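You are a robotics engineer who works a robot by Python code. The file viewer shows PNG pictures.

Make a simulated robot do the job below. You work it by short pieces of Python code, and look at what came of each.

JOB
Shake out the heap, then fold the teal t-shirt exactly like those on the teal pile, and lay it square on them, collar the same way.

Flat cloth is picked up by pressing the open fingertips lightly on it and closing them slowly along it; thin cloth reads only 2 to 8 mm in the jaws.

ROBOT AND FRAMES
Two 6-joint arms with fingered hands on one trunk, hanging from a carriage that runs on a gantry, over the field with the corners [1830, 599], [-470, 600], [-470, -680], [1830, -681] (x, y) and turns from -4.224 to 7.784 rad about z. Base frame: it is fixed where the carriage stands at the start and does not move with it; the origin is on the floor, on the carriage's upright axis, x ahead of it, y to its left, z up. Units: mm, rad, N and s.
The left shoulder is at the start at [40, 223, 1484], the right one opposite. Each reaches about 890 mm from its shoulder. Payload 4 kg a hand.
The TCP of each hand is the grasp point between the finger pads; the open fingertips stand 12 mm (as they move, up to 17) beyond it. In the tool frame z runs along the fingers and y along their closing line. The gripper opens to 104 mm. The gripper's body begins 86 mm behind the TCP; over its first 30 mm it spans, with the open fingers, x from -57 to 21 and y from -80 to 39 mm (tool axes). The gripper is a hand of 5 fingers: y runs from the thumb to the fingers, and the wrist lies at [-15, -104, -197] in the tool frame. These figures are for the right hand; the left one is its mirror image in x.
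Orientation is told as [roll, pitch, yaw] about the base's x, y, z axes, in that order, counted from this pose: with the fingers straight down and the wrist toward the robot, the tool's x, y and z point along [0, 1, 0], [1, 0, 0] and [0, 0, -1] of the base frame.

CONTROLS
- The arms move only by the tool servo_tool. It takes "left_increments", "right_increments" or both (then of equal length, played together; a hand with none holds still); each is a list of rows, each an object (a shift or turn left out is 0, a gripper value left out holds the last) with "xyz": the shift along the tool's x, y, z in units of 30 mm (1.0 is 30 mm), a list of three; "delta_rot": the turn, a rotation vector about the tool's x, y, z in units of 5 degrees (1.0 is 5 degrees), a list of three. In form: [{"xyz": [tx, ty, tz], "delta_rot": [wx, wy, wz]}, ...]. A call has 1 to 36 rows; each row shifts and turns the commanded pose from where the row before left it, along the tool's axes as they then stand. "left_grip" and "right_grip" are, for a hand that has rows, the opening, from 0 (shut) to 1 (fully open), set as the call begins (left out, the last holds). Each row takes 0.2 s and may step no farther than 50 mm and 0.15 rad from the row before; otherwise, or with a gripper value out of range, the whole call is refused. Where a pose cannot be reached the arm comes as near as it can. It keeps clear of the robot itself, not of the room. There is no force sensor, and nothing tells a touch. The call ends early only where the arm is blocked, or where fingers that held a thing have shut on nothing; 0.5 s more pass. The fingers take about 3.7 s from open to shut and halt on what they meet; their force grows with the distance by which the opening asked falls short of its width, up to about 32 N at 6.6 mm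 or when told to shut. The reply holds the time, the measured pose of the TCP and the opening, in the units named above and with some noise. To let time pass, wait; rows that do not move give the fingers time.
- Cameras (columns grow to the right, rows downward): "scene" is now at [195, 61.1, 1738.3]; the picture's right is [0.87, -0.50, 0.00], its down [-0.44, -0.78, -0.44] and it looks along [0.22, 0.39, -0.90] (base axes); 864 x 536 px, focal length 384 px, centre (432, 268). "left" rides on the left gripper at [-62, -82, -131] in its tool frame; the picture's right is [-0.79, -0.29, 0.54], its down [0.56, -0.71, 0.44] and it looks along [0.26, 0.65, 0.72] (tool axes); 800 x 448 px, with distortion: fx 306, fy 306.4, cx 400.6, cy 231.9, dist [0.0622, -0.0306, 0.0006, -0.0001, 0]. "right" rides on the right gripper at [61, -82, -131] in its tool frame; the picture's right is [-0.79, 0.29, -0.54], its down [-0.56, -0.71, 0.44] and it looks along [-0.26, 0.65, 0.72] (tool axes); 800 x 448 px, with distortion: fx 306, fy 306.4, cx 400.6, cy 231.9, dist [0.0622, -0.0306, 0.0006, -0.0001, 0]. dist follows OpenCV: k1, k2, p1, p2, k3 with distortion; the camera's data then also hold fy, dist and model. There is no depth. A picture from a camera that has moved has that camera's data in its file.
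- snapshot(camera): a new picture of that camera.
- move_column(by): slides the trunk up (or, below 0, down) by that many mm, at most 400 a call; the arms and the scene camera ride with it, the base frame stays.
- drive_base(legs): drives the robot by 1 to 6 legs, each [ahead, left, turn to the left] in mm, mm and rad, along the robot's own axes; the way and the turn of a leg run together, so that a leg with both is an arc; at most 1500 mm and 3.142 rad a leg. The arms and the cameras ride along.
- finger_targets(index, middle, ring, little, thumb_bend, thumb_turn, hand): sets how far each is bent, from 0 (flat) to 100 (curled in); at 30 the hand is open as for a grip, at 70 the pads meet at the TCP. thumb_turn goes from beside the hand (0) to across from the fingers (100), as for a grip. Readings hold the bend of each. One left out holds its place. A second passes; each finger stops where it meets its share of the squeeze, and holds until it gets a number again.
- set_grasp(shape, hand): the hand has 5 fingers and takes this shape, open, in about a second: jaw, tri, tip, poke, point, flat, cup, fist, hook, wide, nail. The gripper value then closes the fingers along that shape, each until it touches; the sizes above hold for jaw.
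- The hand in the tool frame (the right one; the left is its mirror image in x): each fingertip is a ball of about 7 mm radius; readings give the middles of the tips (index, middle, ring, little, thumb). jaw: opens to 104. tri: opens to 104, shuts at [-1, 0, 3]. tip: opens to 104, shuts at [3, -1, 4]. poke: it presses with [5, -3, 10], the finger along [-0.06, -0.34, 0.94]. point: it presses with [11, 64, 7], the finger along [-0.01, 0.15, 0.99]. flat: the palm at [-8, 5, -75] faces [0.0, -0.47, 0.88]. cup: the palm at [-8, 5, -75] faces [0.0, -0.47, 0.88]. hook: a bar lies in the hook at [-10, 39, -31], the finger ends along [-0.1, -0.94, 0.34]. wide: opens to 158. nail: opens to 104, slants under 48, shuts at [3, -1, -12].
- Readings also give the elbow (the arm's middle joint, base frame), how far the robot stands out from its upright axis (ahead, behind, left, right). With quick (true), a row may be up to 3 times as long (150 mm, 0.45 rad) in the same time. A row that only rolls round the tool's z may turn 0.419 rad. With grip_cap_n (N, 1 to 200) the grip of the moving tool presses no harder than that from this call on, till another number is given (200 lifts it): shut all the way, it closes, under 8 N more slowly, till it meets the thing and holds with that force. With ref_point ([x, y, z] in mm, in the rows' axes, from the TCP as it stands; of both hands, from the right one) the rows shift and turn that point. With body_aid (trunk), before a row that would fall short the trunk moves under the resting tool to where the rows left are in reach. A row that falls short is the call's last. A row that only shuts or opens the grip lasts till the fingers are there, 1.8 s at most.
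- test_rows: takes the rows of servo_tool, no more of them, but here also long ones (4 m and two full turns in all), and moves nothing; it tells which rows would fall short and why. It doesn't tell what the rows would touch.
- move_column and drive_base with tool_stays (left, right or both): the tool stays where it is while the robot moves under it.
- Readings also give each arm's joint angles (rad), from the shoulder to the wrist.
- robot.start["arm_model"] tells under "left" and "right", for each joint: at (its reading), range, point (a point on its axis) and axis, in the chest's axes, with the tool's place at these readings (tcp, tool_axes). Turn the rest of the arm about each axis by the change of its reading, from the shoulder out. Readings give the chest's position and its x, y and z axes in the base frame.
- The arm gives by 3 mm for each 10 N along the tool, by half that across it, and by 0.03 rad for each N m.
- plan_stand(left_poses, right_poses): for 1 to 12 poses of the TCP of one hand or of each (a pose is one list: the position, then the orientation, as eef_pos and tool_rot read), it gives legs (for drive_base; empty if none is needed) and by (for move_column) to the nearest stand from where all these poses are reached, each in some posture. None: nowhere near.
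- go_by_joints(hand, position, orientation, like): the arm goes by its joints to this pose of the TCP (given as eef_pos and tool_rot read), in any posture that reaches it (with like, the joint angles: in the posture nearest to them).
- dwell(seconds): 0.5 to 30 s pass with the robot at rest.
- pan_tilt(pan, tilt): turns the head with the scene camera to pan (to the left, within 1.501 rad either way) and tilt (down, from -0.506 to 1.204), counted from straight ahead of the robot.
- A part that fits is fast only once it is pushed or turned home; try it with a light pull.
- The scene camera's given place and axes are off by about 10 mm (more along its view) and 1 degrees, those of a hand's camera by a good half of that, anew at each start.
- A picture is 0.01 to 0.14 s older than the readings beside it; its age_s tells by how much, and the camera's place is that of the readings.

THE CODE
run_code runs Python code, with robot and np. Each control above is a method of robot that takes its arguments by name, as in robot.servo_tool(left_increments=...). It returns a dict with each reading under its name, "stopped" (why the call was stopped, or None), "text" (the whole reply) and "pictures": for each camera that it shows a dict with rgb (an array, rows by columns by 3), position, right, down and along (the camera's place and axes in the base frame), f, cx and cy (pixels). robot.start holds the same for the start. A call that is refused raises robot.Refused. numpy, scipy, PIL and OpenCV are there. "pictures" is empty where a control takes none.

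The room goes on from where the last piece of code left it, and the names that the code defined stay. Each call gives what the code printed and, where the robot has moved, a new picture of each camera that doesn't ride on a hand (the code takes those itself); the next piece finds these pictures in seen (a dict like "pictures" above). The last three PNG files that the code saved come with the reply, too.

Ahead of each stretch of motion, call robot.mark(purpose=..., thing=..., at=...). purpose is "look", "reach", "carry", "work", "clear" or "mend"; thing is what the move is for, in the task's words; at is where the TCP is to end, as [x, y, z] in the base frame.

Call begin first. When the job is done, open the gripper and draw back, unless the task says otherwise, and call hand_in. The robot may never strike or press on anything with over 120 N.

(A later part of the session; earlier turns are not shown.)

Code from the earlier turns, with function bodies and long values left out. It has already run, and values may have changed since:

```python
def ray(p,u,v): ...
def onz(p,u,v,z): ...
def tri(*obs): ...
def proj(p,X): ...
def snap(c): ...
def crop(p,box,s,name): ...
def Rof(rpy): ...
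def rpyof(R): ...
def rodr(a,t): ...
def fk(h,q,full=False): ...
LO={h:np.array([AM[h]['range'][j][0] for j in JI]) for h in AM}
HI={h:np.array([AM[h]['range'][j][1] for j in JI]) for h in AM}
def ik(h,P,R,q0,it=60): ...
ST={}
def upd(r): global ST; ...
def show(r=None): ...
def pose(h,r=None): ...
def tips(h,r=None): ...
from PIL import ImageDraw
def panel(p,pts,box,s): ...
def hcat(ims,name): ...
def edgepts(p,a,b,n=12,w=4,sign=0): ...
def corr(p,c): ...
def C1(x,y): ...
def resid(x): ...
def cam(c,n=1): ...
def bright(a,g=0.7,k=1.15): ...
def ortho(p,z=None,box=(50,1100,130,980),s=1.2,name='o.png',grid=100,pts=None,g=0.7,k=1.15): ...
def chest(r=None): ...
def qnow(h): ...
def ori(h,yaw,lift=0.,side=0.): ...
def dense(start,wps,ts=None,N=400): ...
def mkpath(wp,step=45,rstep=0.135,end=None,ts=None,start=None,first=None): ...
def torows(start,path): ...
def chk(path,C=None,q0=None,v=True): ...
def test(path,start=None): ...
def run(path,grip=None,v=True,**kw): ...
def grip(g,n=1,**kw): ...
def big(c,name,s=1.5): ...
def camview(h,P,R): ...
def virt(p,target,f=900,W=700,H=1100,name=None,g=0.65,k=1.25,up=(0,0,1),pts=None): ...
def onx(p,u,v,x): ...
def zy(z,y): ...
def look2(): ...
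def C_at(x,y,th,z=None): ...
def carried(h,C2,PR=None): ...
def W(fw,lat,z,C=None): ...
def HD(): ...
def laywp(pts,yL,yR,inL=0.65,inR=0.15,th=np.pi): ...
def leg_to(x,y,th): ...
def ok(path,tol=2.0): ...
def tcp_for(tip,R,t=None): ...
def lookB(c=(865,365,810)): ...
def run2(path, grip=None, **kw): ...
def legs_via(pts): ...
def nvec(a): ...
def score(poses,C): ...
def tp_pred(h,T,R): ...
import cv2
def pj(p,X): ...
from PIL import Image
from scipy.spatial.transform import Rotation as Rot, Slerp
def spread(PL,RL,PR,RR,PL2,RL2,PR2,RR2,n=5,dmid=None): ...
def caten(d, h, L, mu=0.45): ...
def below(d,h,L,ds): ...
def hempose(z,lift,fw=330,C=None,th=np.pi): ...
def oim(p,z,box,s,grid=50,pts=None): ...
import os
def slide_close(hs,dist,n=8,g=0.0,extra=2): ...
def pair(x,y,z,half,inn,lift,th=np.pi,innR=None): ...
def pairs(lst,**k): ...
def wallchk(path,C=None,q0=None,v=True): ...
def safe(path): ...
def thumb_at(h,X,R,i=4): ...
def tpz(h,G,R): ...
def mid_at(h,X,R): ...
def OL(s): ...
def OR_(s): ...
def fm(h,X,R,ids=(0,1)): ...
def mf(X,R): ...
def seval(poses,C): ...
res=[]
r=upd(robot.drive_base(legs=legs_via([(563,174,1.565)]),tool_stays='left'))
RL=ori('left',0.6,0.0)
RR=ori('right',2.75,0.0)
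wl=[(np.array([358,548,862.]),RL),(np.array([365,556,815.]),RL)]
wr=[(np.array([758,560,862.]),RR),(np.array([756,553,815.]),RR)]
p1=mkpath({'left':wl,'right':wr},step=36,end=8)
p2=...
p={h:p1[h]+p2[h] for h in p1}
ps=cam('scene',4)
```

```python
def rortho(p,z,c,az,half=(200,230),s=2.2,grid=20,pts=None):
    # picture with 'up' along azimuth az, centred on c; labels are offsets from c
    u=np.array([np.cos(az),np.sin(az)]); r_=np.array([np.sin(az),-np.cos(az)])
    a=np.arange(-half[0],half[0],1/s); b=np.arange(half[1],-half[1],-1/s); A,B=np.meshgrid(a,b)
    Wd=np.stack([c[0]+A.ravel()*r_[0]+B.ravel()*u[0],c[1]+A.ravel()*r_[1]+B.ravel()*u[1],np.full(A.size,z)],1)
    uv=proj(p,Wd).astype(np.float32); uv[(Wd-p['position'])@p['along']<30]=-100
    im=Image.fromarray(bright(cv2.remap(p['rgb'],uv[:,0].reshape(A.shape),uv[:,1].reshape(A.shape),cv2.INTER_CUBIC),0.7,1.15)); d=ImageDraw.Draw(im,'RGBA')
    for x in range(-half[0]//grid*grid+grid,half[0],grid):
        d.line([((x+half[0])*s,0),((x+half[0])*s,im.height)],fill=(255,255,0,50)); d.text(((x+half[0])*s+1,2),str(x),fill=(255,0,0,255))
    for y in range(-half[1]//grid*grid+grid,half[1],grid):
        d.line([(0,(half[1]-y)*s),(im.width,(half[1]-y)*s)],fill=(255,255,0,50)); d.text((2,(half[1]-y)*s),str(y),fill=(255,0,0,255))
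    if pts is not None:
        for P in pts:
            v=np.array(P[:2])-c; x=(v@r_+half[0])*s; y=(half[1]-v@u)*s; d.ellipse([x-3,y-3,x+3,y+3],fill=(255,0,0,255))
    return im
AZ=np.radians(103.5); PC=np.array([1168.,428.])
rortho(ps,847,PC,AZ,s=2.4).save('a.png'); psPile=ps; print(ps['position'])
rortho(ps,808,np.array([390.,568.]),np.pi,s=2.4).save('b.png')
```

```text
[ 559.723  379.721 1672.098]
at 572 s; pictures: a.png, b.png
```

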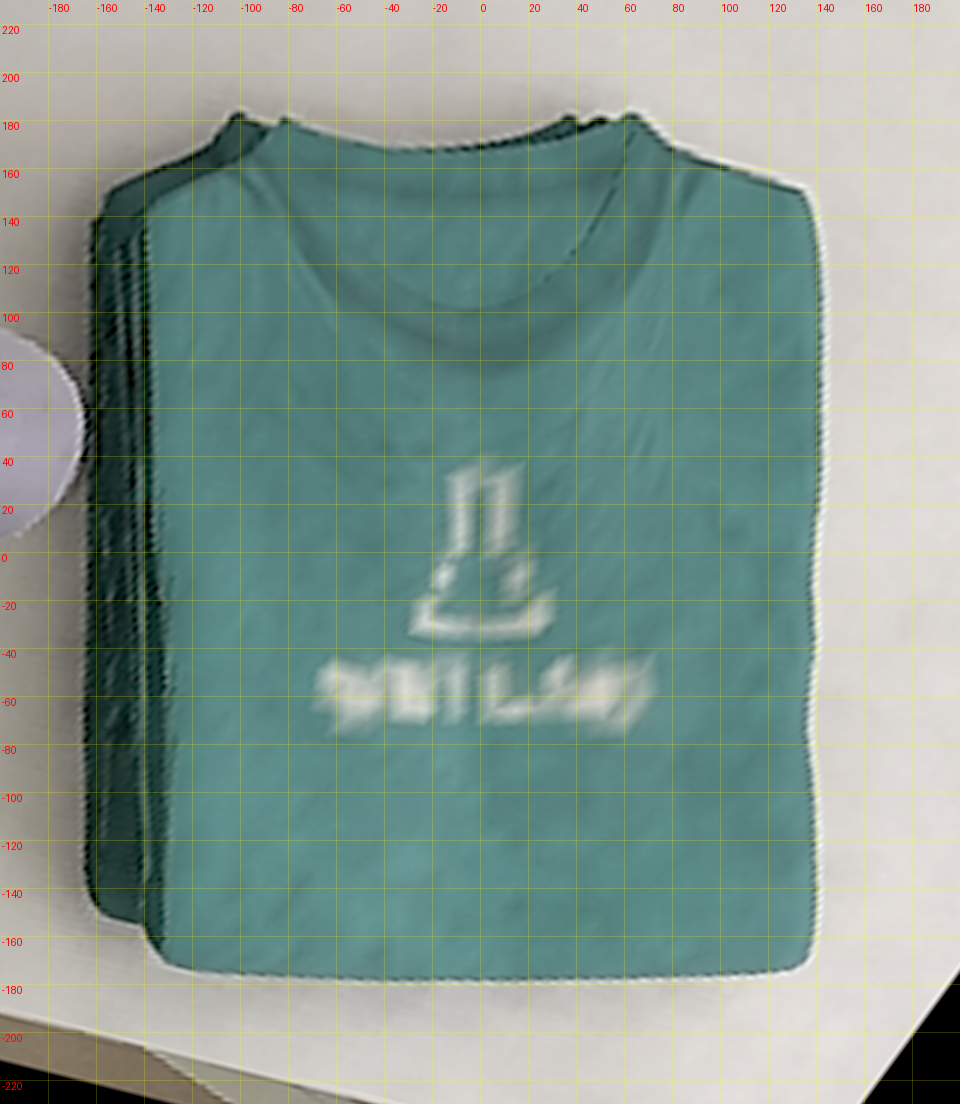

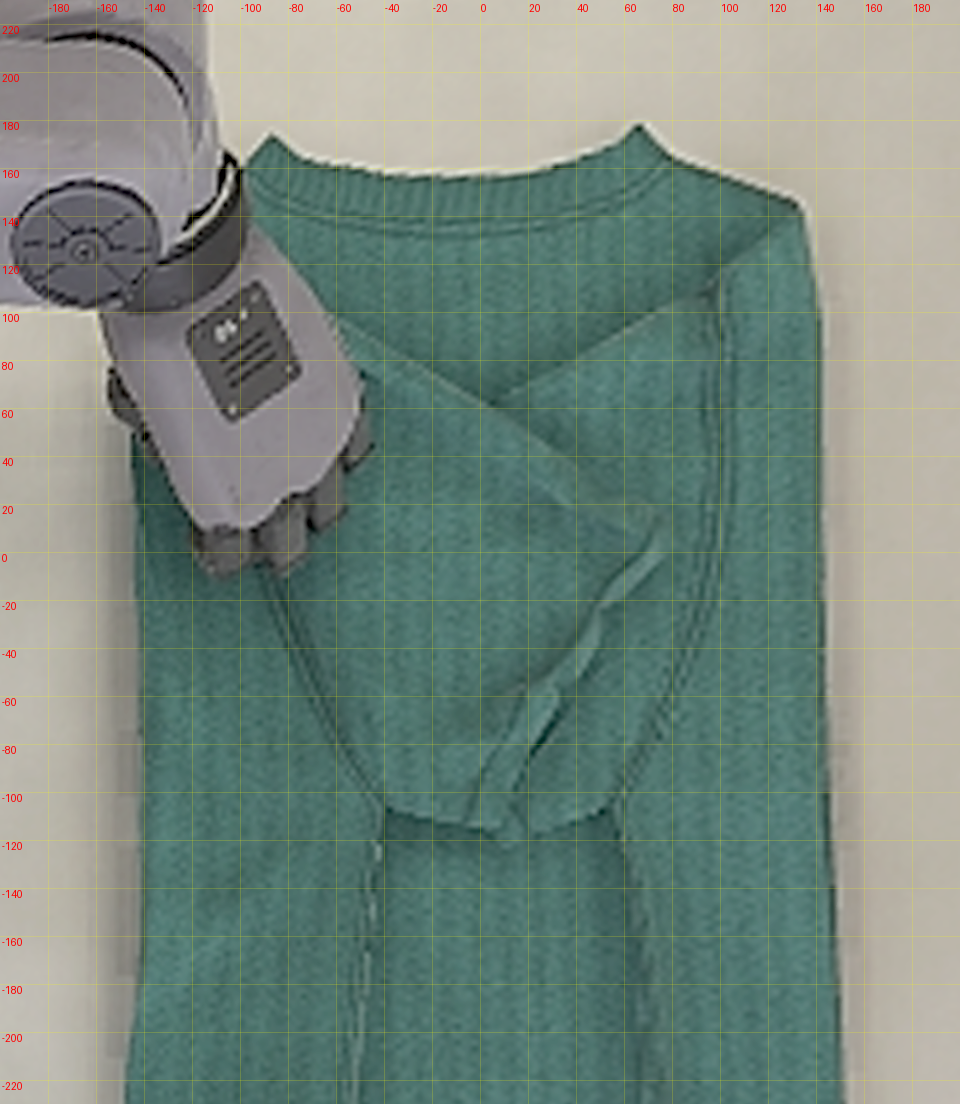

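```python
def OW(h,inn,trail=0.,out=0.,th=0.):
    # heading th; fingers turned inward by inn; fingertips tipped forward by trail; top of the hand leaning outward by out
    sg=1 if h=='left' else -1
    return Rot.from_euler('z',th).as_matrix()@Rot.from_euler('y',-trail).as_matrix()@Rot.from_euler('x',-sg*out).as_matrix()@ori(h,-sg*inn,0.)
print(OW('left',0.5,0.3,0.2)@np.array([0,0,1.]),OW('right',0.5,0.3,0.2)@np.array([0,0,1.]))
YC=572
def PP(x,z,half,inn,trail,out): return {'left':[((x,YC+half,z),OW('left',inn,trail,out))],'right':[((x,YC-half,z),OW('right',inn,trail,out))]}
for cz in [1401,1450,1490]:
    print('chest',cz)
    for nm,bx,a in [('pinch',350,(862,813,112,0.55,0,0)),('pinch',400,(862,813,112,0.55,0,0)),('pinched',350,(845,813,100,0.55,0,0)),('up',350,(690,980,100,0.55,0.1,0.15)),('up',50,(690,980,100,0.55,0.1,0.15)),('peak',50,(570,1060,100,0.55,0.25,0.15)),('peak',300,(640,1030,100,0.55,0.15,0.2)),('end',50,(330,835,100,0.55,0.5,0.1)),('end',0,(330,835,100,0.55,0.5,0.1)),('pick',50,(555,818,112,0.55,0,0)),('pick',0,(555,818,112,0.55,0,0))]:
        m,ey,wy,qs=seval(PP(*a),C_at(bx,YC,0,cz)); print(nm,bx,round(m,2),round(ey),round(wy),qs['left'])
```

```text
[ 0.29  -0.199 -0.936] [ 0.29   0.199 -0.936]
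chest 1401
pinch 350 -0.12 713 749 [[0.16, -0.24, 1.36, 0.12, -0.97, -0.62]]
pinch 400 -0.15 703 751 [[0.01, -0.27, 1.54, 0.11, -1.01, -0.66]]
pinched 350 -0.15 703 741 [[0.11, -0.27, 1.41, 0.09, -0.98, -0.63]]
up 350 -0.58 661 795 [[-0.35, -0.4, 2.38, 0.13, -1.47, -0.86]]
up 50 -0.07 730 769 [[0.5, -0.19, 1.38, 0.28, -1.19, -0.51]]
peak 50 -0.25 671 769 [[0.17, -0.37, 2.07, 0.15, -1.45, -0.62]]
peak 300 -0.69 661 806 [[-0.3, -0.4, 2.51, 0.15, -1.6, -0.85]]
end 50 -0.13 710 759 [[-0.71, -0.25, 2.02, 0.97, -0.55, -1.56]]
end 0 -0.14 707 759 [[-0.57, -0.26, 1.96, 0.84, -0.57, -1.43]]
pick 50 -0.12 713 753 [[0.13, -0.24, 1.41, 0.12, -1.0, -0.62]]
pick 0 -0.09 723 753 [[0.29, -0.21, 1.2, 0.14, -0.94, -0.6]]
chest 1450
pinch 350 -0.09 723 750 [[0.2, -0.21, 1.16, 0.18, -0.81, -0.65]]
pinch 400 -0.11 717 752 [[0.04, -0.23, 1.35, 0.16, -0.85, -0.68]]
pinched 350 -0.12 713 739 [[0.15, -0.24, 1.21, 0.14, -0.81, -0.65]]
up 350 -0.22 661 780 [[-0.4, -0.4, 2.25, 0.22, -1.29, -0.84]]
up 50 -0.06 733 766 [[0.48, -0.18, 1.25, 0.31, -1.06, -0.56]]
peak 50 -0.21 684 769 [[0.1, -0.33, 1.98, 0.2, -1.31, -0.65]]
peak 300 -0.32 661 793 [[-0.39, -0.4, 2.39, 0.25, -1.4, -0.84]]
end 50 -0.05 737 760 [[-0.63, -0.17, 1.84, 1.18, -0.46, -1.72]]
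end 0 -0.07 730 758 [[-0.51, -0.19, 1.78, 1.04, -0.47, -1.58]]
pick 50 -0.09 723 753 [[0.17, -0.21, 1.21, 0.17, -0.83, -0.65]]
pick 0 -0.07 730 751 [[0.35, -0.19, 0.97, 0.2, -0.76, -0.64]]
chest 1490
pinch 350 -0.06 733 754 [[0.26, -0.18, 0.94, 0.24, -0.66, -0.7]]
pinch 400 -0.09 723 749 [[0.09, -0.21, 1.16, 0.21, -0.71, -0.71]]
pinched 350 -0.09 723 742 [[0.2, -0.21, 1.01, 0.19, -0.67, -0.69]]
up 350 -0.27 664 767 [[-0.41, -0.39, 2.13, 0.28, -1.15, -0.84]]
up 50 -0.04 740 769 [[0.49, -0.16, 1.11, 0.36, -0.94, -0.62]]
peak 50 -0.18 693 768 [[0.06, -0.3, 1.9, 0.24, -1.19, -0.67]]
peak 300 -0.04 661 779 [[-0.42, -0.4, 2.28, 0.32, -1.26, -0.83]]
end 50 0.01 757 759 [[-0.56, -0.11, 1.67, 1.43, -0.41, -1.94]]
end 0 -0.01 750 758 [[-0.44, -0.13, 1.61, 1.28, -0.41, -1.79]]
pick 50 -0.07 730 751 [[0.23, -0.19, 1.0, 0.22, -0.69, -0.69]]
pick 0 -0.05 737 751 [[0.44, -0.17, 0.69, 0.28, -0.58, -0.71]]
at 572 s; pictures: none, as the robot has not moved
```

```python
for cz in [1450,1490,1520]:
    print('chest',cz)
    for inn in [0.7,0.85,1.0]:
        out=[]
        for nm,bx,a in [('pinch',340,(862,813,116,inn,0,0.05)),('pinched',340,(848,813,106,inn,0,0.05)),('up',340,(720,950,106,inn,0.05,0.35)),('up',30,(720,950,106,inn,0.05,0.35)),('peak',30,(570,1050,106,inn,0.25,0.35)),('end',30,(330,840,106,inn,0.5,0.15)),('pick',30,(555,818,116,inn,0,0.05))]:
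            m,ey,wy,qs=seval(PP(*a),C_at(bx,YC,0,cz)); out.append('%s %.2f (q1 %.2f)'%(nm,m,qs['left'][0][1]))
        print(inn,'; '.join(out),round(wy))
```

```text
chest 1450
0.7 pinch -0.02 (q1 -0.14); pinched -0.05 (q1 -0.17); up 0.03 (q1 -0.09); up -0.02 (q1 -0.02); peak 0.04 (q1 -0.08); end 0.02 (q1 -0.10); pick -0.02 (q1 -0.14) 778
0.85 pinch 0.00 (q1 -0.12); pinched -0.02 (q1 -0.14); up 0.08 (q1 -0.04); up -0.15 (q1 -0.01); peak 0.09 (q1 -0.03); end 0.04 (q1 -0.08); pick 0.00 (q1 -0.12) 784
1.0 pinch 0.03 (q1 -0.09); pinched 0.00 (q1 -0.12); up 0.12 (q1 0.00); up -0.26 (q1 0.00); peak 0.12 (q1 0.00); end 0.05 (q1 -0.07); pick 0.02 (q1 -0.10) 791
chest 1490
0.7 pinch -0.00 (q1 -0.12); pinched -0.03 (q1 -0.15); up 0.05 (q1 -0.07); up -0.25 (q1 -0.02); peak 0.06 (q1 -0.06); end 0.06 (q1 -0.06); pick -0.01 (q1 -0.13) 774
0.85 pinch 0.02 (q1 -0.10); pinched -0.00 (q1 -0.12); up 0.09 (q1 -0.03); up -0.34 (q1 -0.01); peak 0.09 (q1 -0.03); end 0.07 (q1 -0.05); pick 0.02 (q1 -0.10) 787
1.0 pinch 0.04 (q1 -0.08); pinched 0.02 (q1 -0.10); up 0.13 (q1 0.01); up -0.44 (q1 0.00); peak 0.12 (q1 0.00); end 0.08 (q1 -0.04); pick 0.04 (q1 -0.08) 794
chest 1520
0.7 pinch 0.01 (q1 -0.11); pinched -0.01 (q1 -0.13); up 0.06 (q1 -0.06); up -0.39 (q1 -0.03); peak 0.06 (q1 -0.06); end 0.09 (q1 -0.03); pick 0.01 (q1 -0.11) 776
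0.85 pinch -0.02 (q1 -0.08); pinched 0.01 (q1 -0.11); up 0.10 (q1 -0.02); up -0.45 (q1 -0.01); peak 0.10 (q1 -0.02); end 0.10 (q1 -0.02); pick -0.01 (q1 -0.08) 786
1.0 pinch -0.15 (q1 -0.07); pinched -0.02 (q1 -0.08); up 0.13 (q1 0.01); up -0.57 (q1 -0.01); peak 0.13 (q1 0.01); end 0.10 (q1 -0.02); pick -0.12 (q1 -0.07) 793
at 572 s; pictures: none, as the robot has not moved
```

```python
robot.mark(purpose='reach',thing='hem corners of the teal t-shirt',at=[862,688,813])
r=upd(robot.move_column(by=90)); print(r.get('stopped')); show(); print(ST['stands out'])
for h in ['left','right']:
    P,RR_,pts,axs=fk(h,qnow(h),True); print(h,np.round(pts[2]),np.round(pts[4]))
ps=cam('scene',4); pr=cam('right',3)
ortho(ps,z=808,box=(150,950,330,790),s=1.8,name='a.png',grid=50)
```

```text
None
time_s 573.7; left_eef_pos [364.4, 446.3, 904.4]; left_tool_rot [-0.002, 0.002, 0.602]; left_finger_gap 26.7; right_eef_pos [755.5, 443.4, 904.5]; right_tool_rot [-0.002, -0.002, 2.752]; right_finger_gap 32.9; robot x, y, heading [569.4, 173.4, 1.569]; chest position [567.3, 174.2, 1491.3]; trunk travel left (down, up) [-664.0, 136.0]; 
[340.0, 140.0, 350.0, 340.0]
left [ -86.  255. -320.] [ 223.  299. -390.]
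right [ -66. -243. -328.] [ 245. -289. -389.]
at 574 s; pictures: scene, a.png
```

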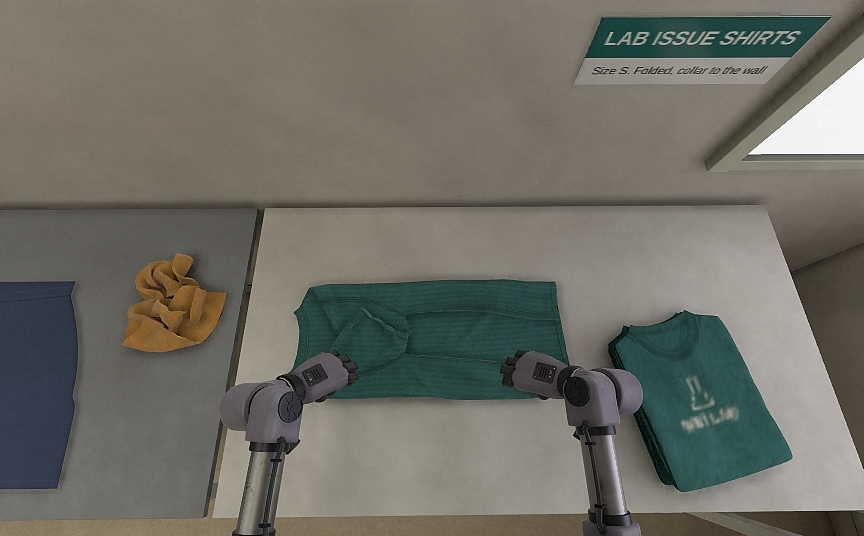

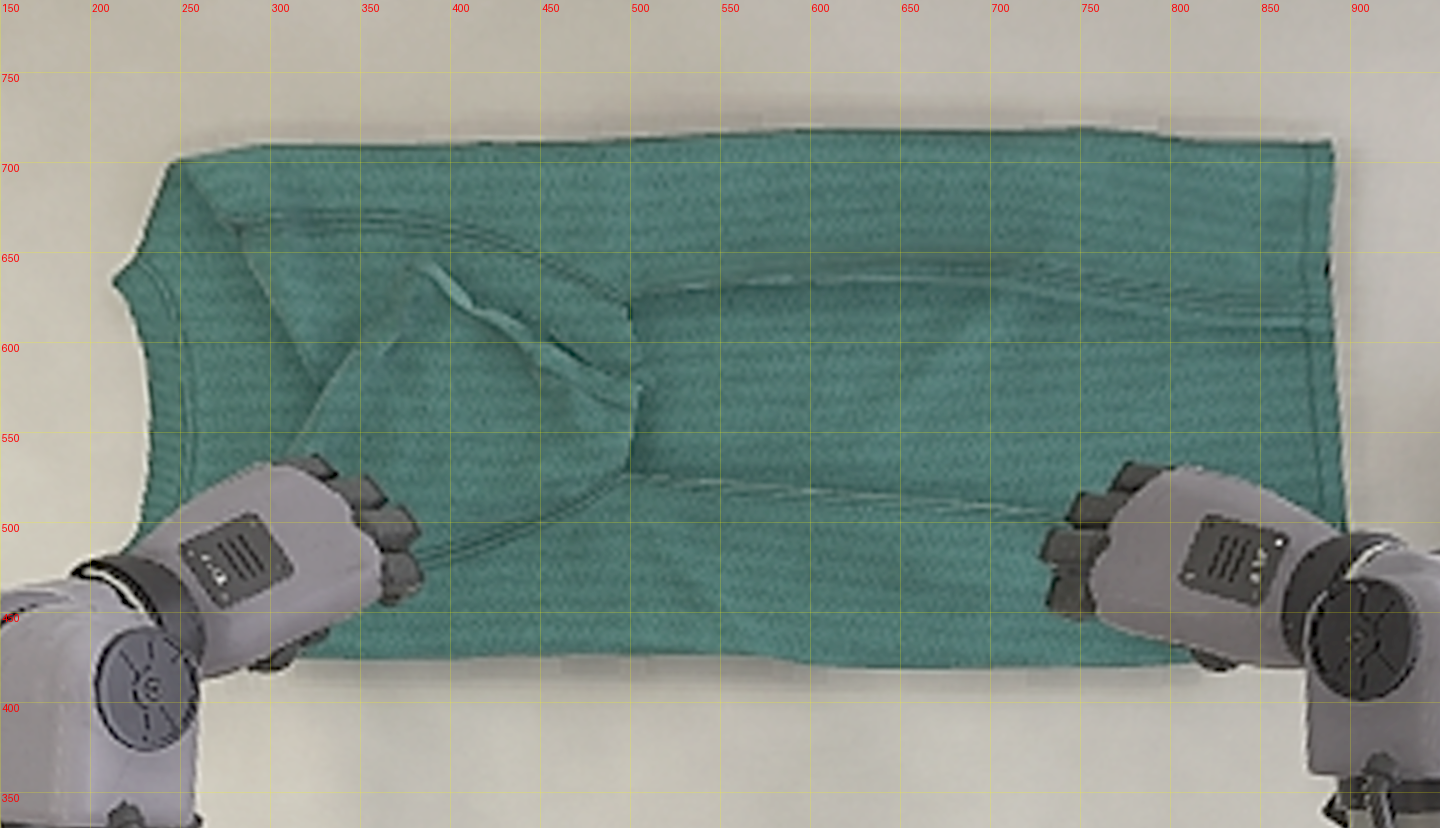

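```python
r=upd(robot.drive_base(legs=legs_via([(345,564,0.0)]))); print(r.get('stopped')); show(); print(ST['stands out'])
ps=cam('scene',4); pr=cam('right',3); pl=cam('left',3)
ortho(ps,z=806,box=(450,1000,370,770),s=2.6,name='a.png',grid=50)
```

```text
None
time_s 578.0; left_eef_pos [624.3, 764.4, 904.8]; left_tool_rot [-0.002, 0.002, -0.983]; left_finger_gap 26.7; right_eef_pos [616.3, 373.2, 905.0]; right_tool_rot [-0.002, 0.0, 1.168]; right_finger_gap 32.9; robot x, y, heading [349.1, 565.1, -0.025]; chest position [349.9, 565.1, 1491.3]; trunk travel left (down, up) [-664.0, 136.0]; 
[340.0, 150.0, 350.0, 340.0]
at 578 s; pictures: scene, a.png
```

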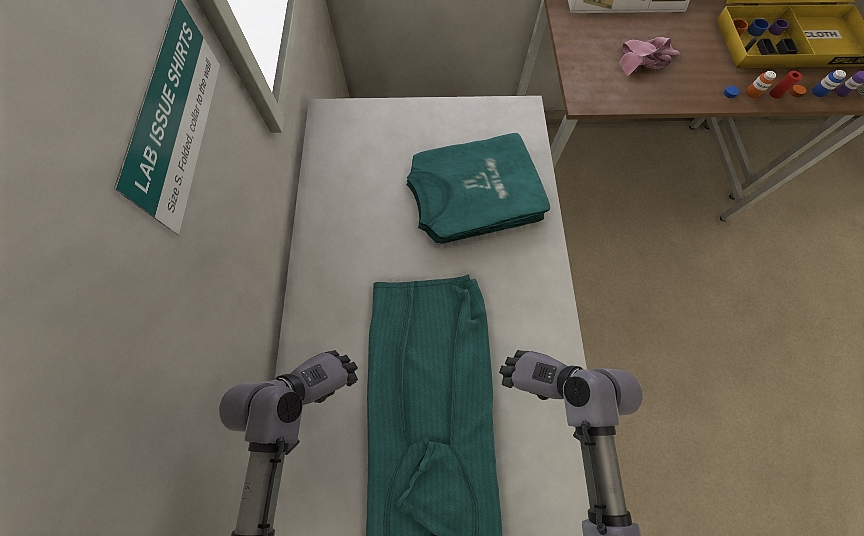

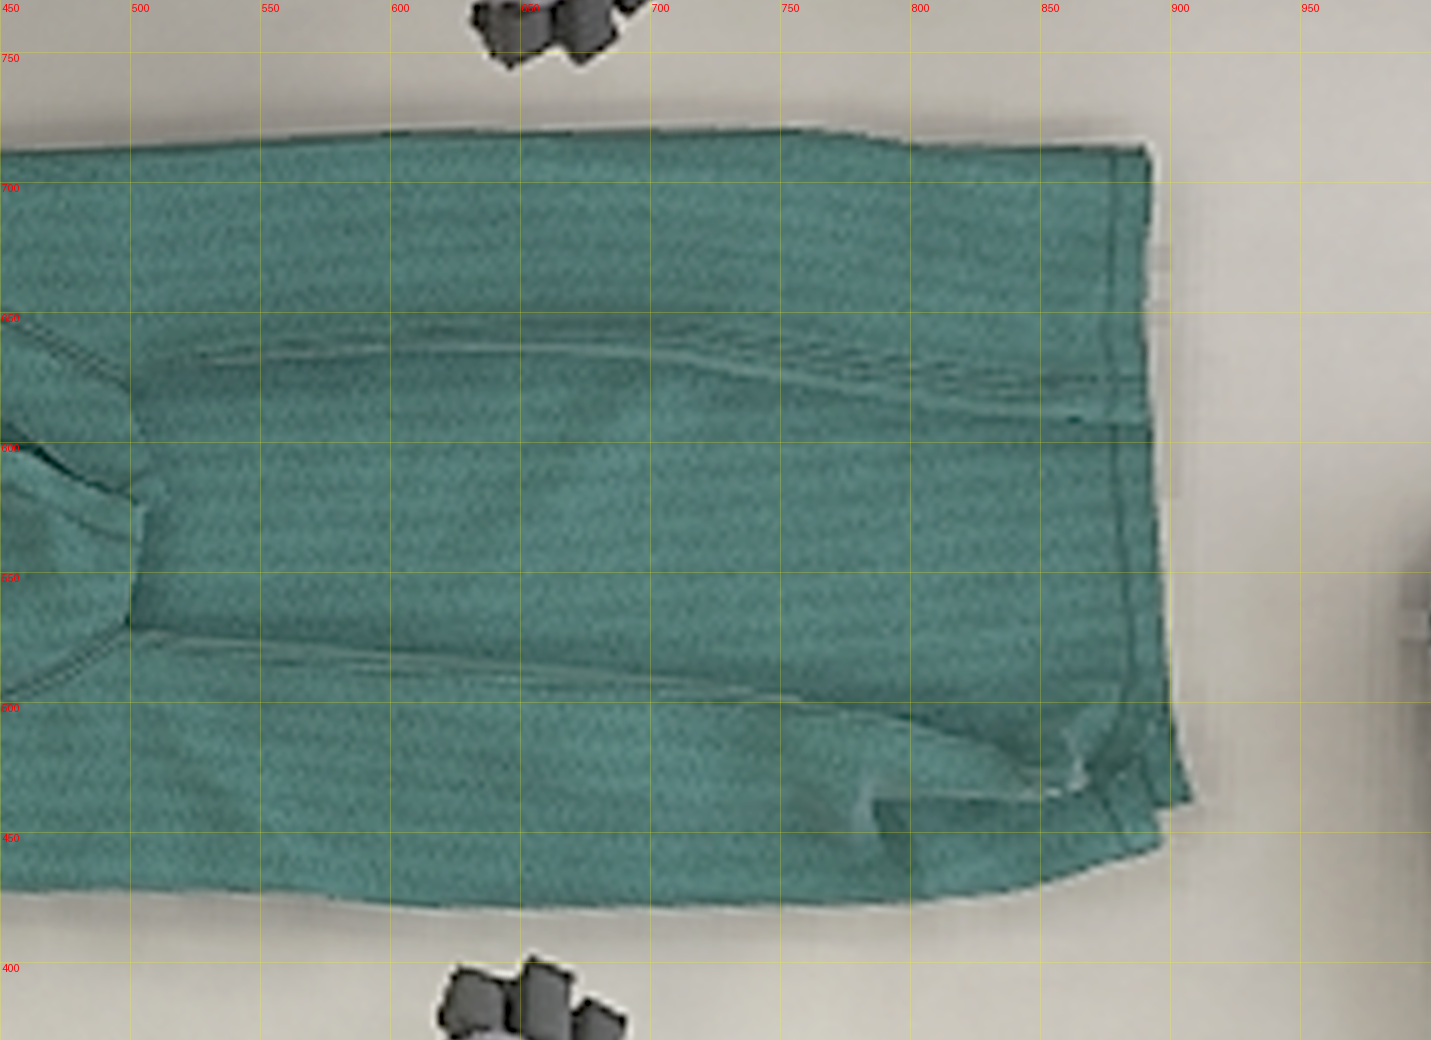

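```python
def trial(PLs,PRs,v=True):
    p=mkpath({'left':PLs,'right':PRs},step=48)
    q=chk(p,v=False)
    r=robot.test_rows(**{h+'_increments':torows(pose(h),pp)[:36] for h,pp in p.items()})
    okk='every row is in reach' in r['text']
    print(okk,{h:q[h].round(2).tolist() for h in q}, '' if okk else [l[:200] for l in r['text'].split('\n') if 'short' in l])
    return okk
for inL,oL,inR,oR in [(0.8,0.1,0.8,0.1),(0.7,0.1,1.0,0.12),(0.7,0.1,1.15,0.15),(0.6,0.08,0.9,0.15)]:
    RL=OW('left',inL,0,oL); RR=OW('right',inR,0,oR)
    trial([(np.array([858,686,850.]),RL),(np.array([842,669,813.]),RL)],[(np.array([861,457,850.]),RR),(np.array([845,474,813.]),RR)])
```

```text
True {'left': [0.25, -0.1, 0.99, 0.6, -0.83, -1.07], 'right': [0.3, -0.15, 0.91, 0.56, -0.81, -1.1]} 
True {'left': [0.22, -0.12, 1.02, 0.53, -0.78, -0.95], 'right': [0.39, -0.11, 0.78, 0.71, -0.9, -1.35]} 
True {'left': [0.22, -0.12, 1.02, 0.53, -0.78, -0.95], 'right': [0.49, -0.08, 0.6, 0.83, -0.96, -1.57]} 
True {'left': [0.19, -0.15, 1.04, 0.41, -0.72, -0.81], 'right': [0.35, -0.11, 0.83, 0.71, -0.87, -1.26]}
at 578 s; pictures: scene
```

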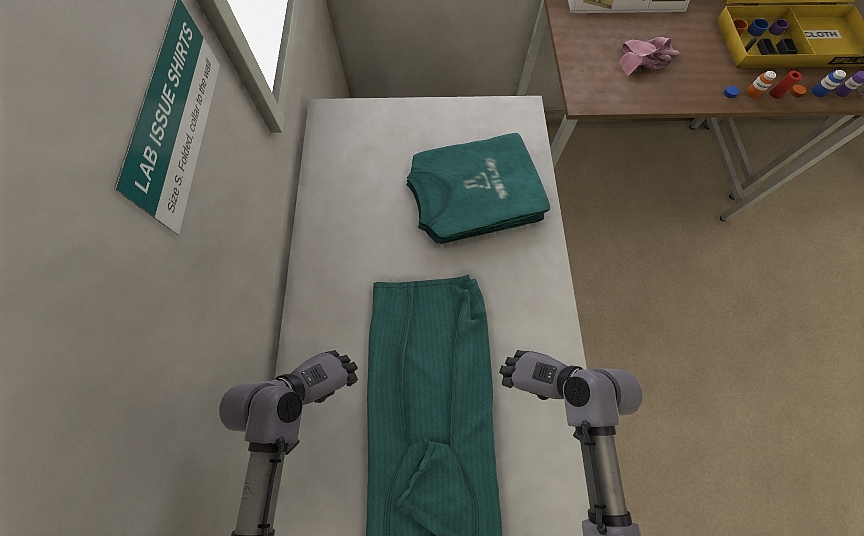

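```python
RL=ori('left',-0.75,0,-0.05); RR=ori('right',0.9,0,0.05)
okk=trial([(np.array([858,686,850.]),RL),(np.array([842,669,813.]),RL)],[(np.array([861,457,850.]),RR),(np.array([845,474,813.]),RR)])
if okk:
    p=mkpath({'left':[(np.array([858,686,850.]),RL)],'right':[(np.array([860,457,850.]),RR)]},step=45,end=20)
    safe(p); run(p,grip={'left':0.45,'right':0.45})
    pl=cam('left',3); pr=cam('right',3); tl=tips('left'); tr=tips('right'); print(tl.round(0),tr.round(0))
    hcat([oim(pl,807,(760,960,590,790),4,20,pts=tl[[0,1,2,4]]),oim(pr,807,(760,960,370,570),4,20,pts=tr[[0,1,2,4]])],'a.png'); os.remove('_t.png')
```

```text
True {'left': [0.25, -0.14, 0.99, 0.43, -0.82, -0.94], 'right': [0.35, -0.17, 0.84, 0.48, -0.86, -1.13]} 
left 7 rows; worst 0.0 jump 0.16 margin 0.29 bad [] q [ 0.24 -0.12  1.13  0.42 -0.94 -0.89]
right 7 rows; worst 0.0 jump 0.17 margin 0.25 bad [] q [ 0.33 -0.15  1.01  0.46 -1.   -1.07]
left elbow y max 802 wrist y max 846 tcp y max 752 q1 min -0.12
right elbow y max 389 wrist y max 360 tcp y max 457 q1 min -0.15
left at [858.2 686.1 850.7] err [0.2 0.1 0.7] 0.003 gap 45.6 t 580.6
right at [861.5 457.3 849.4] err [ 1.5  0.3 -0.6] 0.002 gap 46.5 t 580.6
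[[875. 659. 848.]
 [886. 672. 846.]
 [901. 686. 849.]
 [916. 703. 860.]
 [835. 708. 848.]] [[875. 487. 846.]
 [888. 475. 846.]
 [903. 463. 848.]
 [920. 450. 859.]
 [842. 434. 846.]]
at 581 s; pictures: scene, a.png
```

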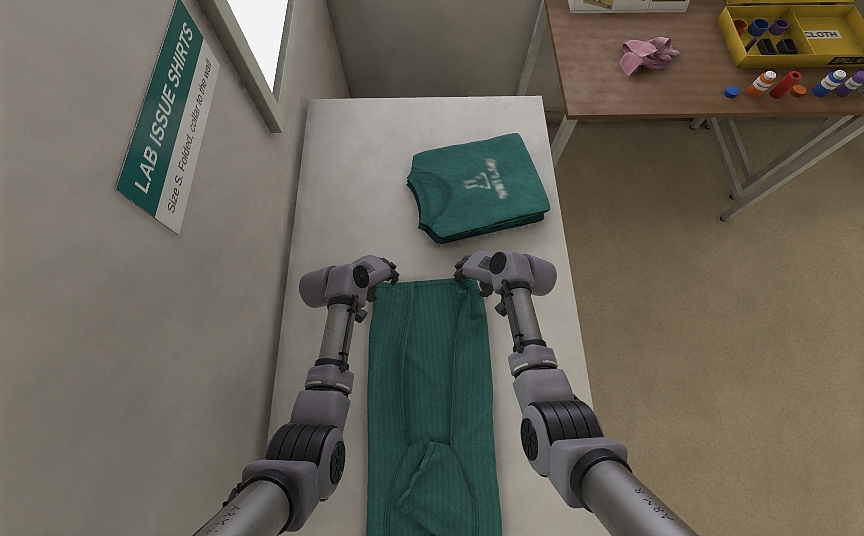

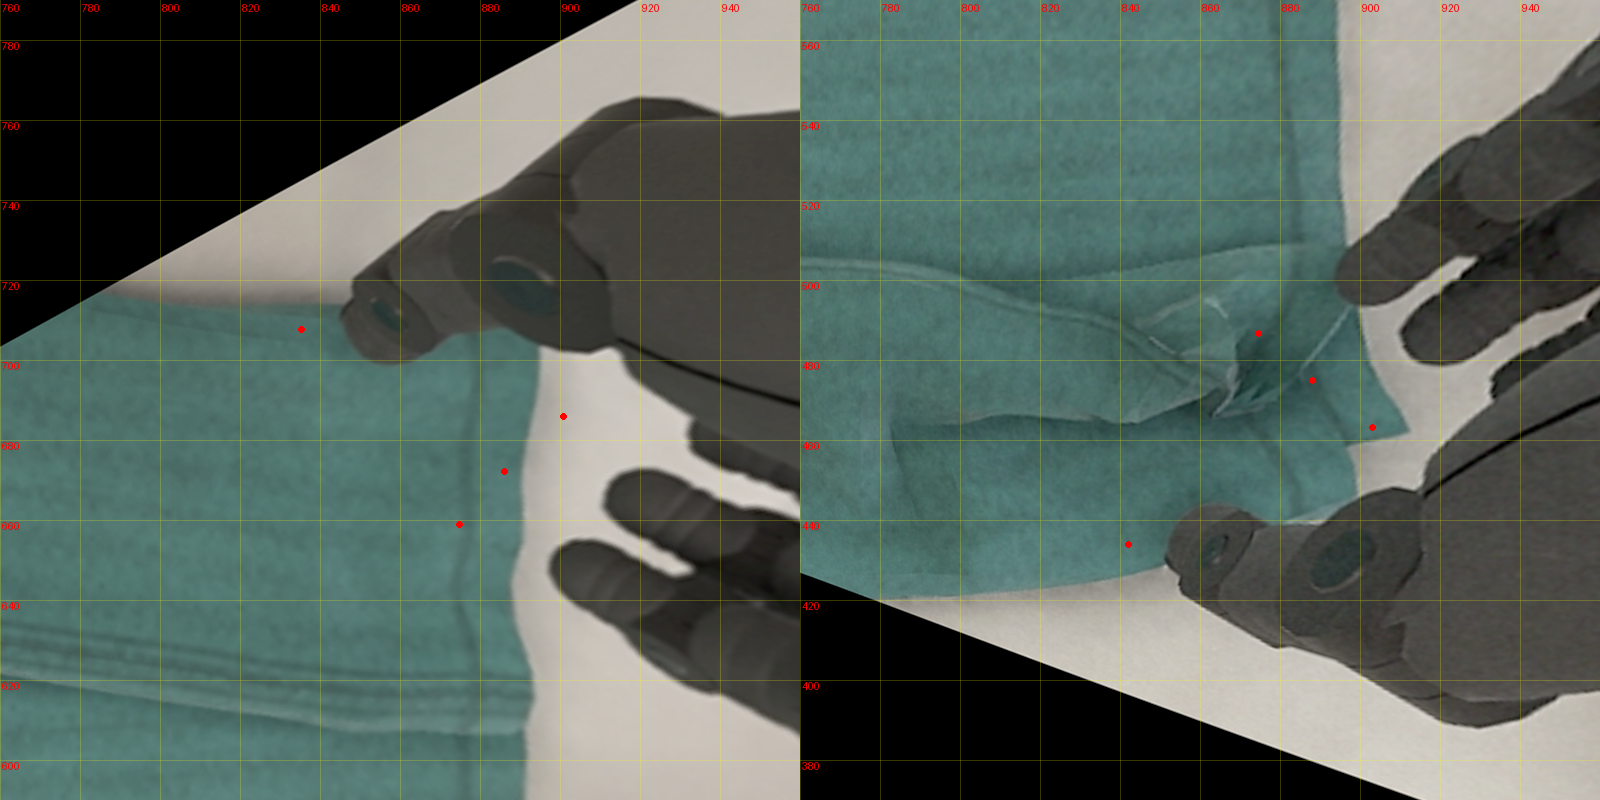

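```python
PL=np.array([858,685,812.5]); PR=np.array([862,459,812.5])
p=mkpath({'left':[(PL,RL)],'right':[(PR,RR)]},end=8)
safe(p); run(p)
n=10; sL=np.array([-17,-14,0.]); sR=np.array([-15,15,0.])
p={'left':[(PL+sL*min(1,(i+1)/n),RL) for i in range(n+2)],'right':[(PR+sR*min(1,(i+1)/n),RR) for i in range(n+2)]}
ok(p); run(p,grip={'left':0.0,'right':0.0})
pl=cam('left',2); pr=cam('right',2)
vl=virt(pl,pose('left')[0],f=600,W=800,H=700); vr=virt(pr,pose('right')[0],f=600,W=800,H=700)
hcat([vl['im'],vr['im']],'a.png'); print(ST['left_bend'],ST['right_bend'])
```

```text
left 3 rows; worst 0.0 jump 0.09 margin 0.29 bad [] q [ 0.31 -0.1   0.91  0.49 -0.81 -0.97]
right 3 rows; worst 0.0 jump 0.11 margin 0.26 bad [] q [ 0.43 -0.13  0.72  0.54 -0.84 -1.17]
left elbow y max 749 wrist y max 775 tcp y max 686 q1 min -0.11
right elbow y max 387 wrist y max 362 tcp y max 459 q1 min -0.14
left at [859.3 684.6 814.7] err [ 1.3 -0.4  2.2] 0.01 gap 45.9 t 581.6
right at [862.6 458.8 815. ] err [ 0.6 -0.2  2.5] 0.006 gap 46.5 t 581.6
left at [844.6 672.1 814.9] err [3.6 1.1 2.4] 0.005 gap 0.0 t 584.5
right at [851.7 473.7 815.5] err [ 4.7 -0.3  3. ] 0.002 gap 0.0 t 584.5
[70.0, 70.0, 71.0, 72.0, 70.0, 100.0] [70.0, 71.0, 72.0, 72.0, 70.0, 100.0]
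at 585 s; pictures: scene, a.png
```

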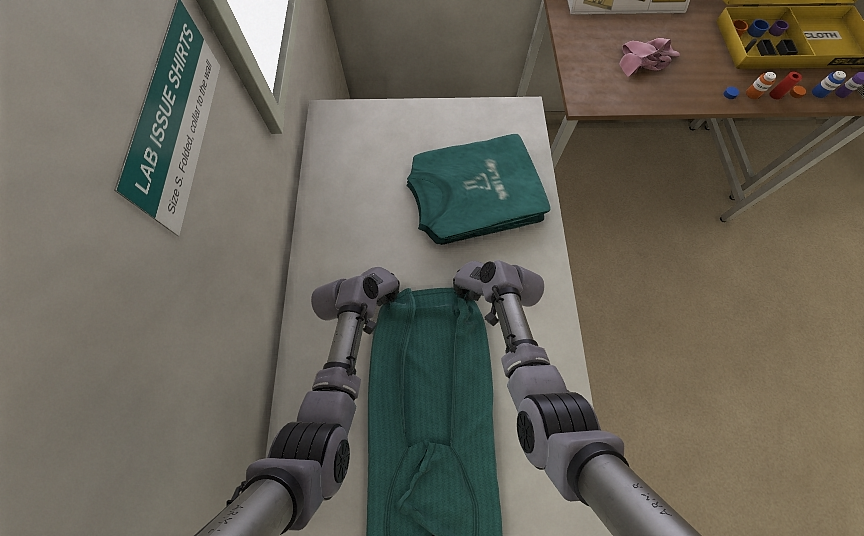

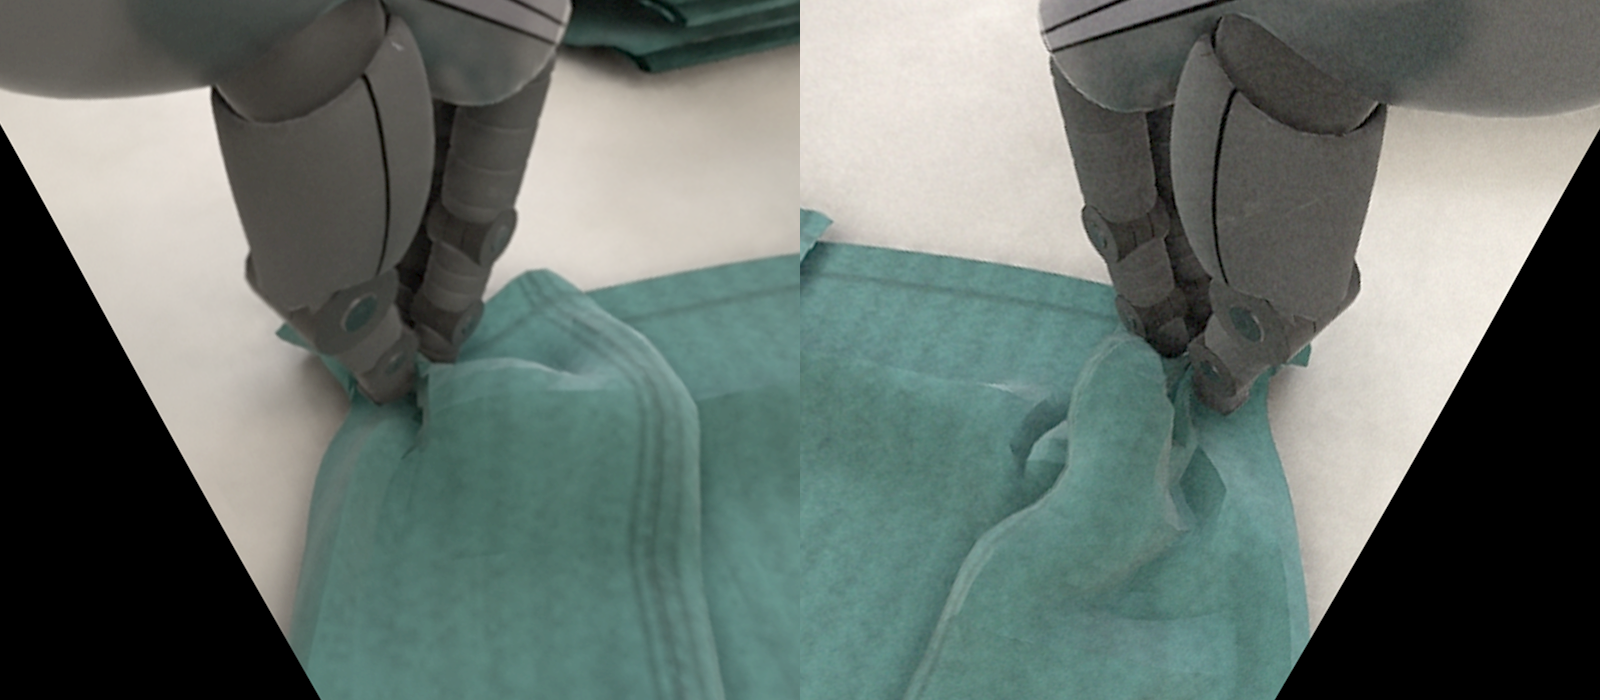

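```python
robot.mark(purpose='work',thing='hem of the teal t-shirt',at=[335,670,838])
def both(x,z,trail,out,half=100,yc=572,dx=0):
    Rw=lambda h:(Rot.from_euler('y',-trail).as_matrix()@Rot.from_euler('x',-(1 if h=='left' else -1)*out).as_matrix())
    return (np.array([x-dx,yc+half,z],float),Rw('left')@RL),(np.array([x+dx,yc-half,z],float),Rw('right')@RR)
w=[both(835,838,0,0.1,dx=2),both(785,892,0.03,0.3,dx=1),both(700,975,0.1,0.42,yc=571)]
p=mkpath({'left':[a for a,b in w],'right':[b for a,b in w]},step=34,first=12)
safe(p); run(p)
ps=cam('scene',3); pl=cam('left',2); pr=cam('right',2)
virt(ps,(700,570,880),f=1300,W=1000,H=800,name='a.png')
hcat([Image.fromarray(bright(pl['rgb'])),Image.fromarray(bright(pr['rgb']))],'b.png')
```

```text
left 8 rows; worst 0.0 jump 0.16 margin 0.28 bad [] q [-0.34  0.05  2.02  0.95 -1.12 -0.81]
right 8 rows; worst 0.1 jump 0.18 margin 0.25 bad [] q [-0.27 -0.    1.97  0.97 -1.25 -0.97]
left elbow y max 805 wrist y max 833 tcp y max 672 q1 min -0.12
right elbow y max 390 wrist y max 365 tcp y max 473 q1 min -0.15
left at [695.4 670.5 971.3] err [-4.6 -0.5 -3.7] 0.008 gap 0.0 t 587.8
right at [695.5 470.9 971.3] err [-4.5 -0.1 -3.7] 0.006 gap 0.0 t 587.8
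at 588 s; pictures: scene, a.png, b.png
```

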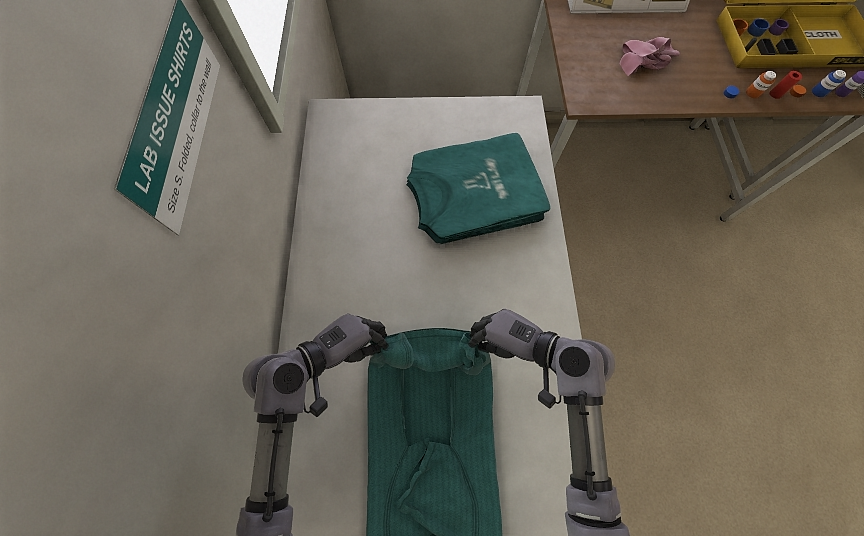

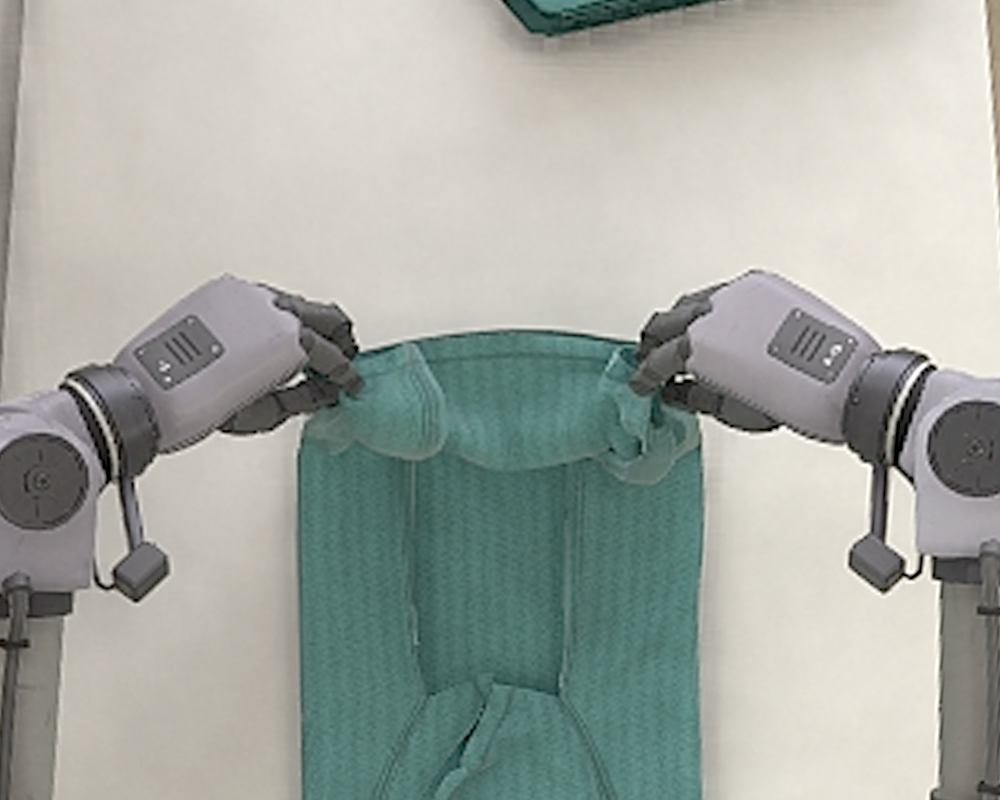

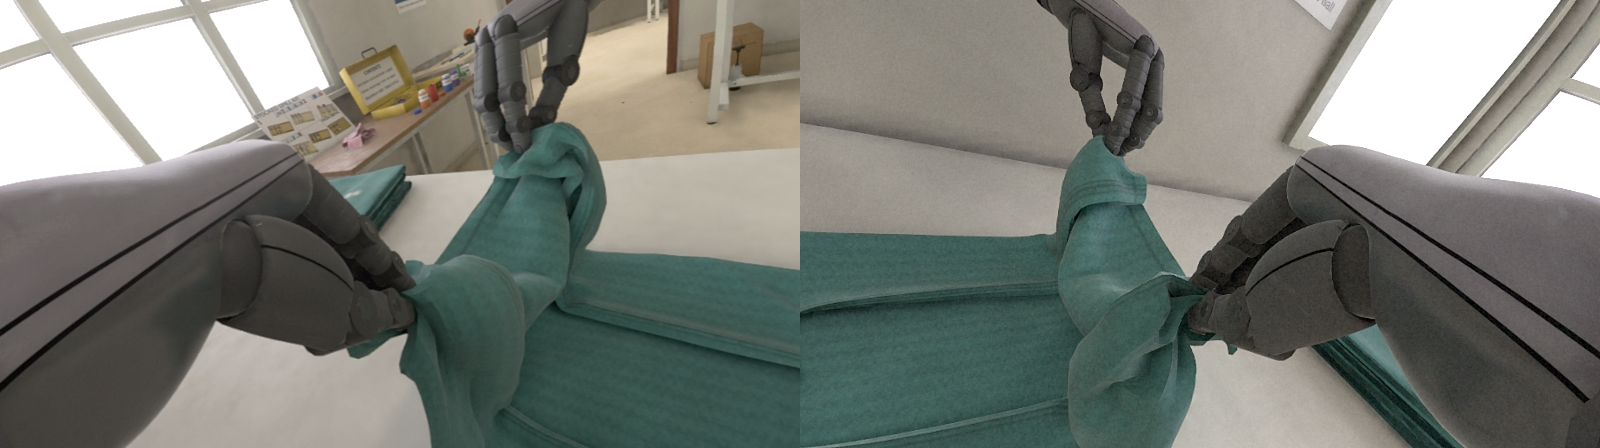

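```python
for bx in [50,80,110]:
    C=C_at(bx,570,0.0)
    q={h:ik(h,C[1].T@(pose(h)[0]-C[0]),C[1].T@pose(h)[1],np.array([0.4,0,1.2,0.6,-1.2,-0.8])) for h in ['left','right']}
    print(bx,{h:(q[h][0].round(2).tolist(),round(q[h][1],1)) for h in q})
    w=[both(630,1030,0.15,0.42,104,570),both(565,1055,0.25,0.42,105,569),both(490,1010,0.35,0.4,105,568),both(400,915,0.45,0.33,105,568),both(340,848,0.5,0.28,105,568)]
    p=mkpath({'left':[a for a,b in w],'right':[b for a,b in w]},step=34)
    q0={h:q[h][0] for h in q}
    chk(p,C,q0); wallchk(p,C,q0)
```

```text
50 {'left': ([0.71, 0.01, 0.67, 1.07, -1.0, -1.12], np.float64(0.1)), 'right': ([0.87, 0.03, 0.36, 1.18, -1.02, -1.42], np.float64(1.9))}
left 14 rows; worst 0.1 jump 0.39 margin 0.41 bad [] q [-0.47  0.04  1.63  1.5  -0.7  -1.88]
right 14 rows; worst 1540.2 jump 2.61 margin 0.0 bad [0, 1, 2, 3, 4, 5, 6, 7, 8, 9, 10, 11, 12, 13] q [-0.08  0.16  0.66 -1.11  0.96 -3.  ]
left elbow y max 806 wrist y max 836 tcp y max 674 q1 min 0.01
right elbow y max 293 wrist y max 278 tcp y max 469 q1 min 0.16
80 {'left': ([0.53, 0.01, 0.97, 1.0, -1.06, -1.0], np.float64(0.1)), 'right': ([0.6, 0.02, 0.86, 1.07, -1.12, -1.18], np.float64(0.0))}
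left 14 rows; worst 0.1 jump 0.27 margin 0.41 bad [] q [-0.54  0.05  1.66  1.55 -0.7  -1.94]
right 14 rows; worst 0.1 jump 0.3 margin 0.43 bad [] q [-0.51  0.06  1.67  1.48 -0.78 -1.97]
left elbow y max 809 wrist y max 836 tcp y max 674 q1 min 0.01
right elbow y max 338 wrist y max 315 tcp y max 469 q1 min 0.03
110 {'left': ([0.41, 0.01, 1.17, 0.97, -1.1, -0.93], np.float64(0.0)), 'right': ([0.46, 0.02, 1.09, 1.03, -1.16, -1.1], np.float64(0.1))}
left 14 rows; worst 0.1 jump 0.22 margin 0.41 bad [] q [-0.6   0.06  1.68  1.61 -0.69 -2.01]
right 14 rows; worst 0.1 jump 0.24 margin 0.43 bad [] q [-0.58  0.07  1.69  1.53 -0.77 -2.03]
left elbow y max 812 wrist y max 836 tcp y max 674 q1 min 0.01
right elbow y max 338 wrist y max 315 tcp y max 469 q1 min 0.03
at 588 s; pictures: none, as the robot has not moved
```

```python
r=upd(robot.drive_base(legs=legs_via([(88,568,0.0)]),tool_stays='both')); print(r.get('stopped')); show(); print(ST['stands out'])
w=[both(632,1028,0.15,0.42,103,570),both(568,1056,0.25,0.42,105,569),both(495,1008,0.35,0.4,105,568),both(415,925,0.45,0.35,105,568)]
p=mkpath({'left':[a for a,b in w],'right':[b for a,b in w]},step=32,first=16)
safe(p); run(p)
ps=cam('scene',3); pl=cam('left',2); pr=cam('right',2)
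ortho(ps,z=812,box=(150,700,350,790),s=2.2,name='a.png',grid=50)
hcat([Image.fromarray(bright(pl['rgb'])),Image.fromarray(bright(pr['rgb']))],'b.png')
```

```text
None
time_s 593.8; left_eef_pos [706.0, 670.2, 971.1]; left_tool_rot [-0.3, -0.356, -0.723]; left_finger_gap 0.0; right_eef_pos [703.9, 470.0, 970.8]; right_tool_rot [0.242, -0.384, 0.885]; right_finger_gap 0.0; robot x, y, heading [100.6, 567.7, 0.001]; chest position [97.6, 568.2, 1491.3]; trunk travel left (down, up) [-664.0, 136.0]; 
[670.0, 90.0, 320.0, 320.0]
left 12 rows; worst 0.0 jump 0.2 margin 0.41 bad [] q [-0.49  0.04  1.9   1.25 -0.81 -1.46]
right 12 rows; worst 0.1 jump 0.22 margin 0.42 bad [] q [-0.45  0.06  1.89  1.24 -0.9  -1.55]
left elbow y max 806 wrist y max 835 tcp y max 674 q1 min 0.01
right elbow y max 338 wrist y max 304 tcp y max 469 q1 min 0.02
left at [415.  673.2 925.2] err [0.  0.2 0.2] 0.002 gap 0.0 t 596.8
right at [414.8 462.4 924.8] err [-0.2 -0.6 -0.2] 0.005 gap 0.0 t 596.8
at 597 s; pictures: scene, a.png, b.png
```

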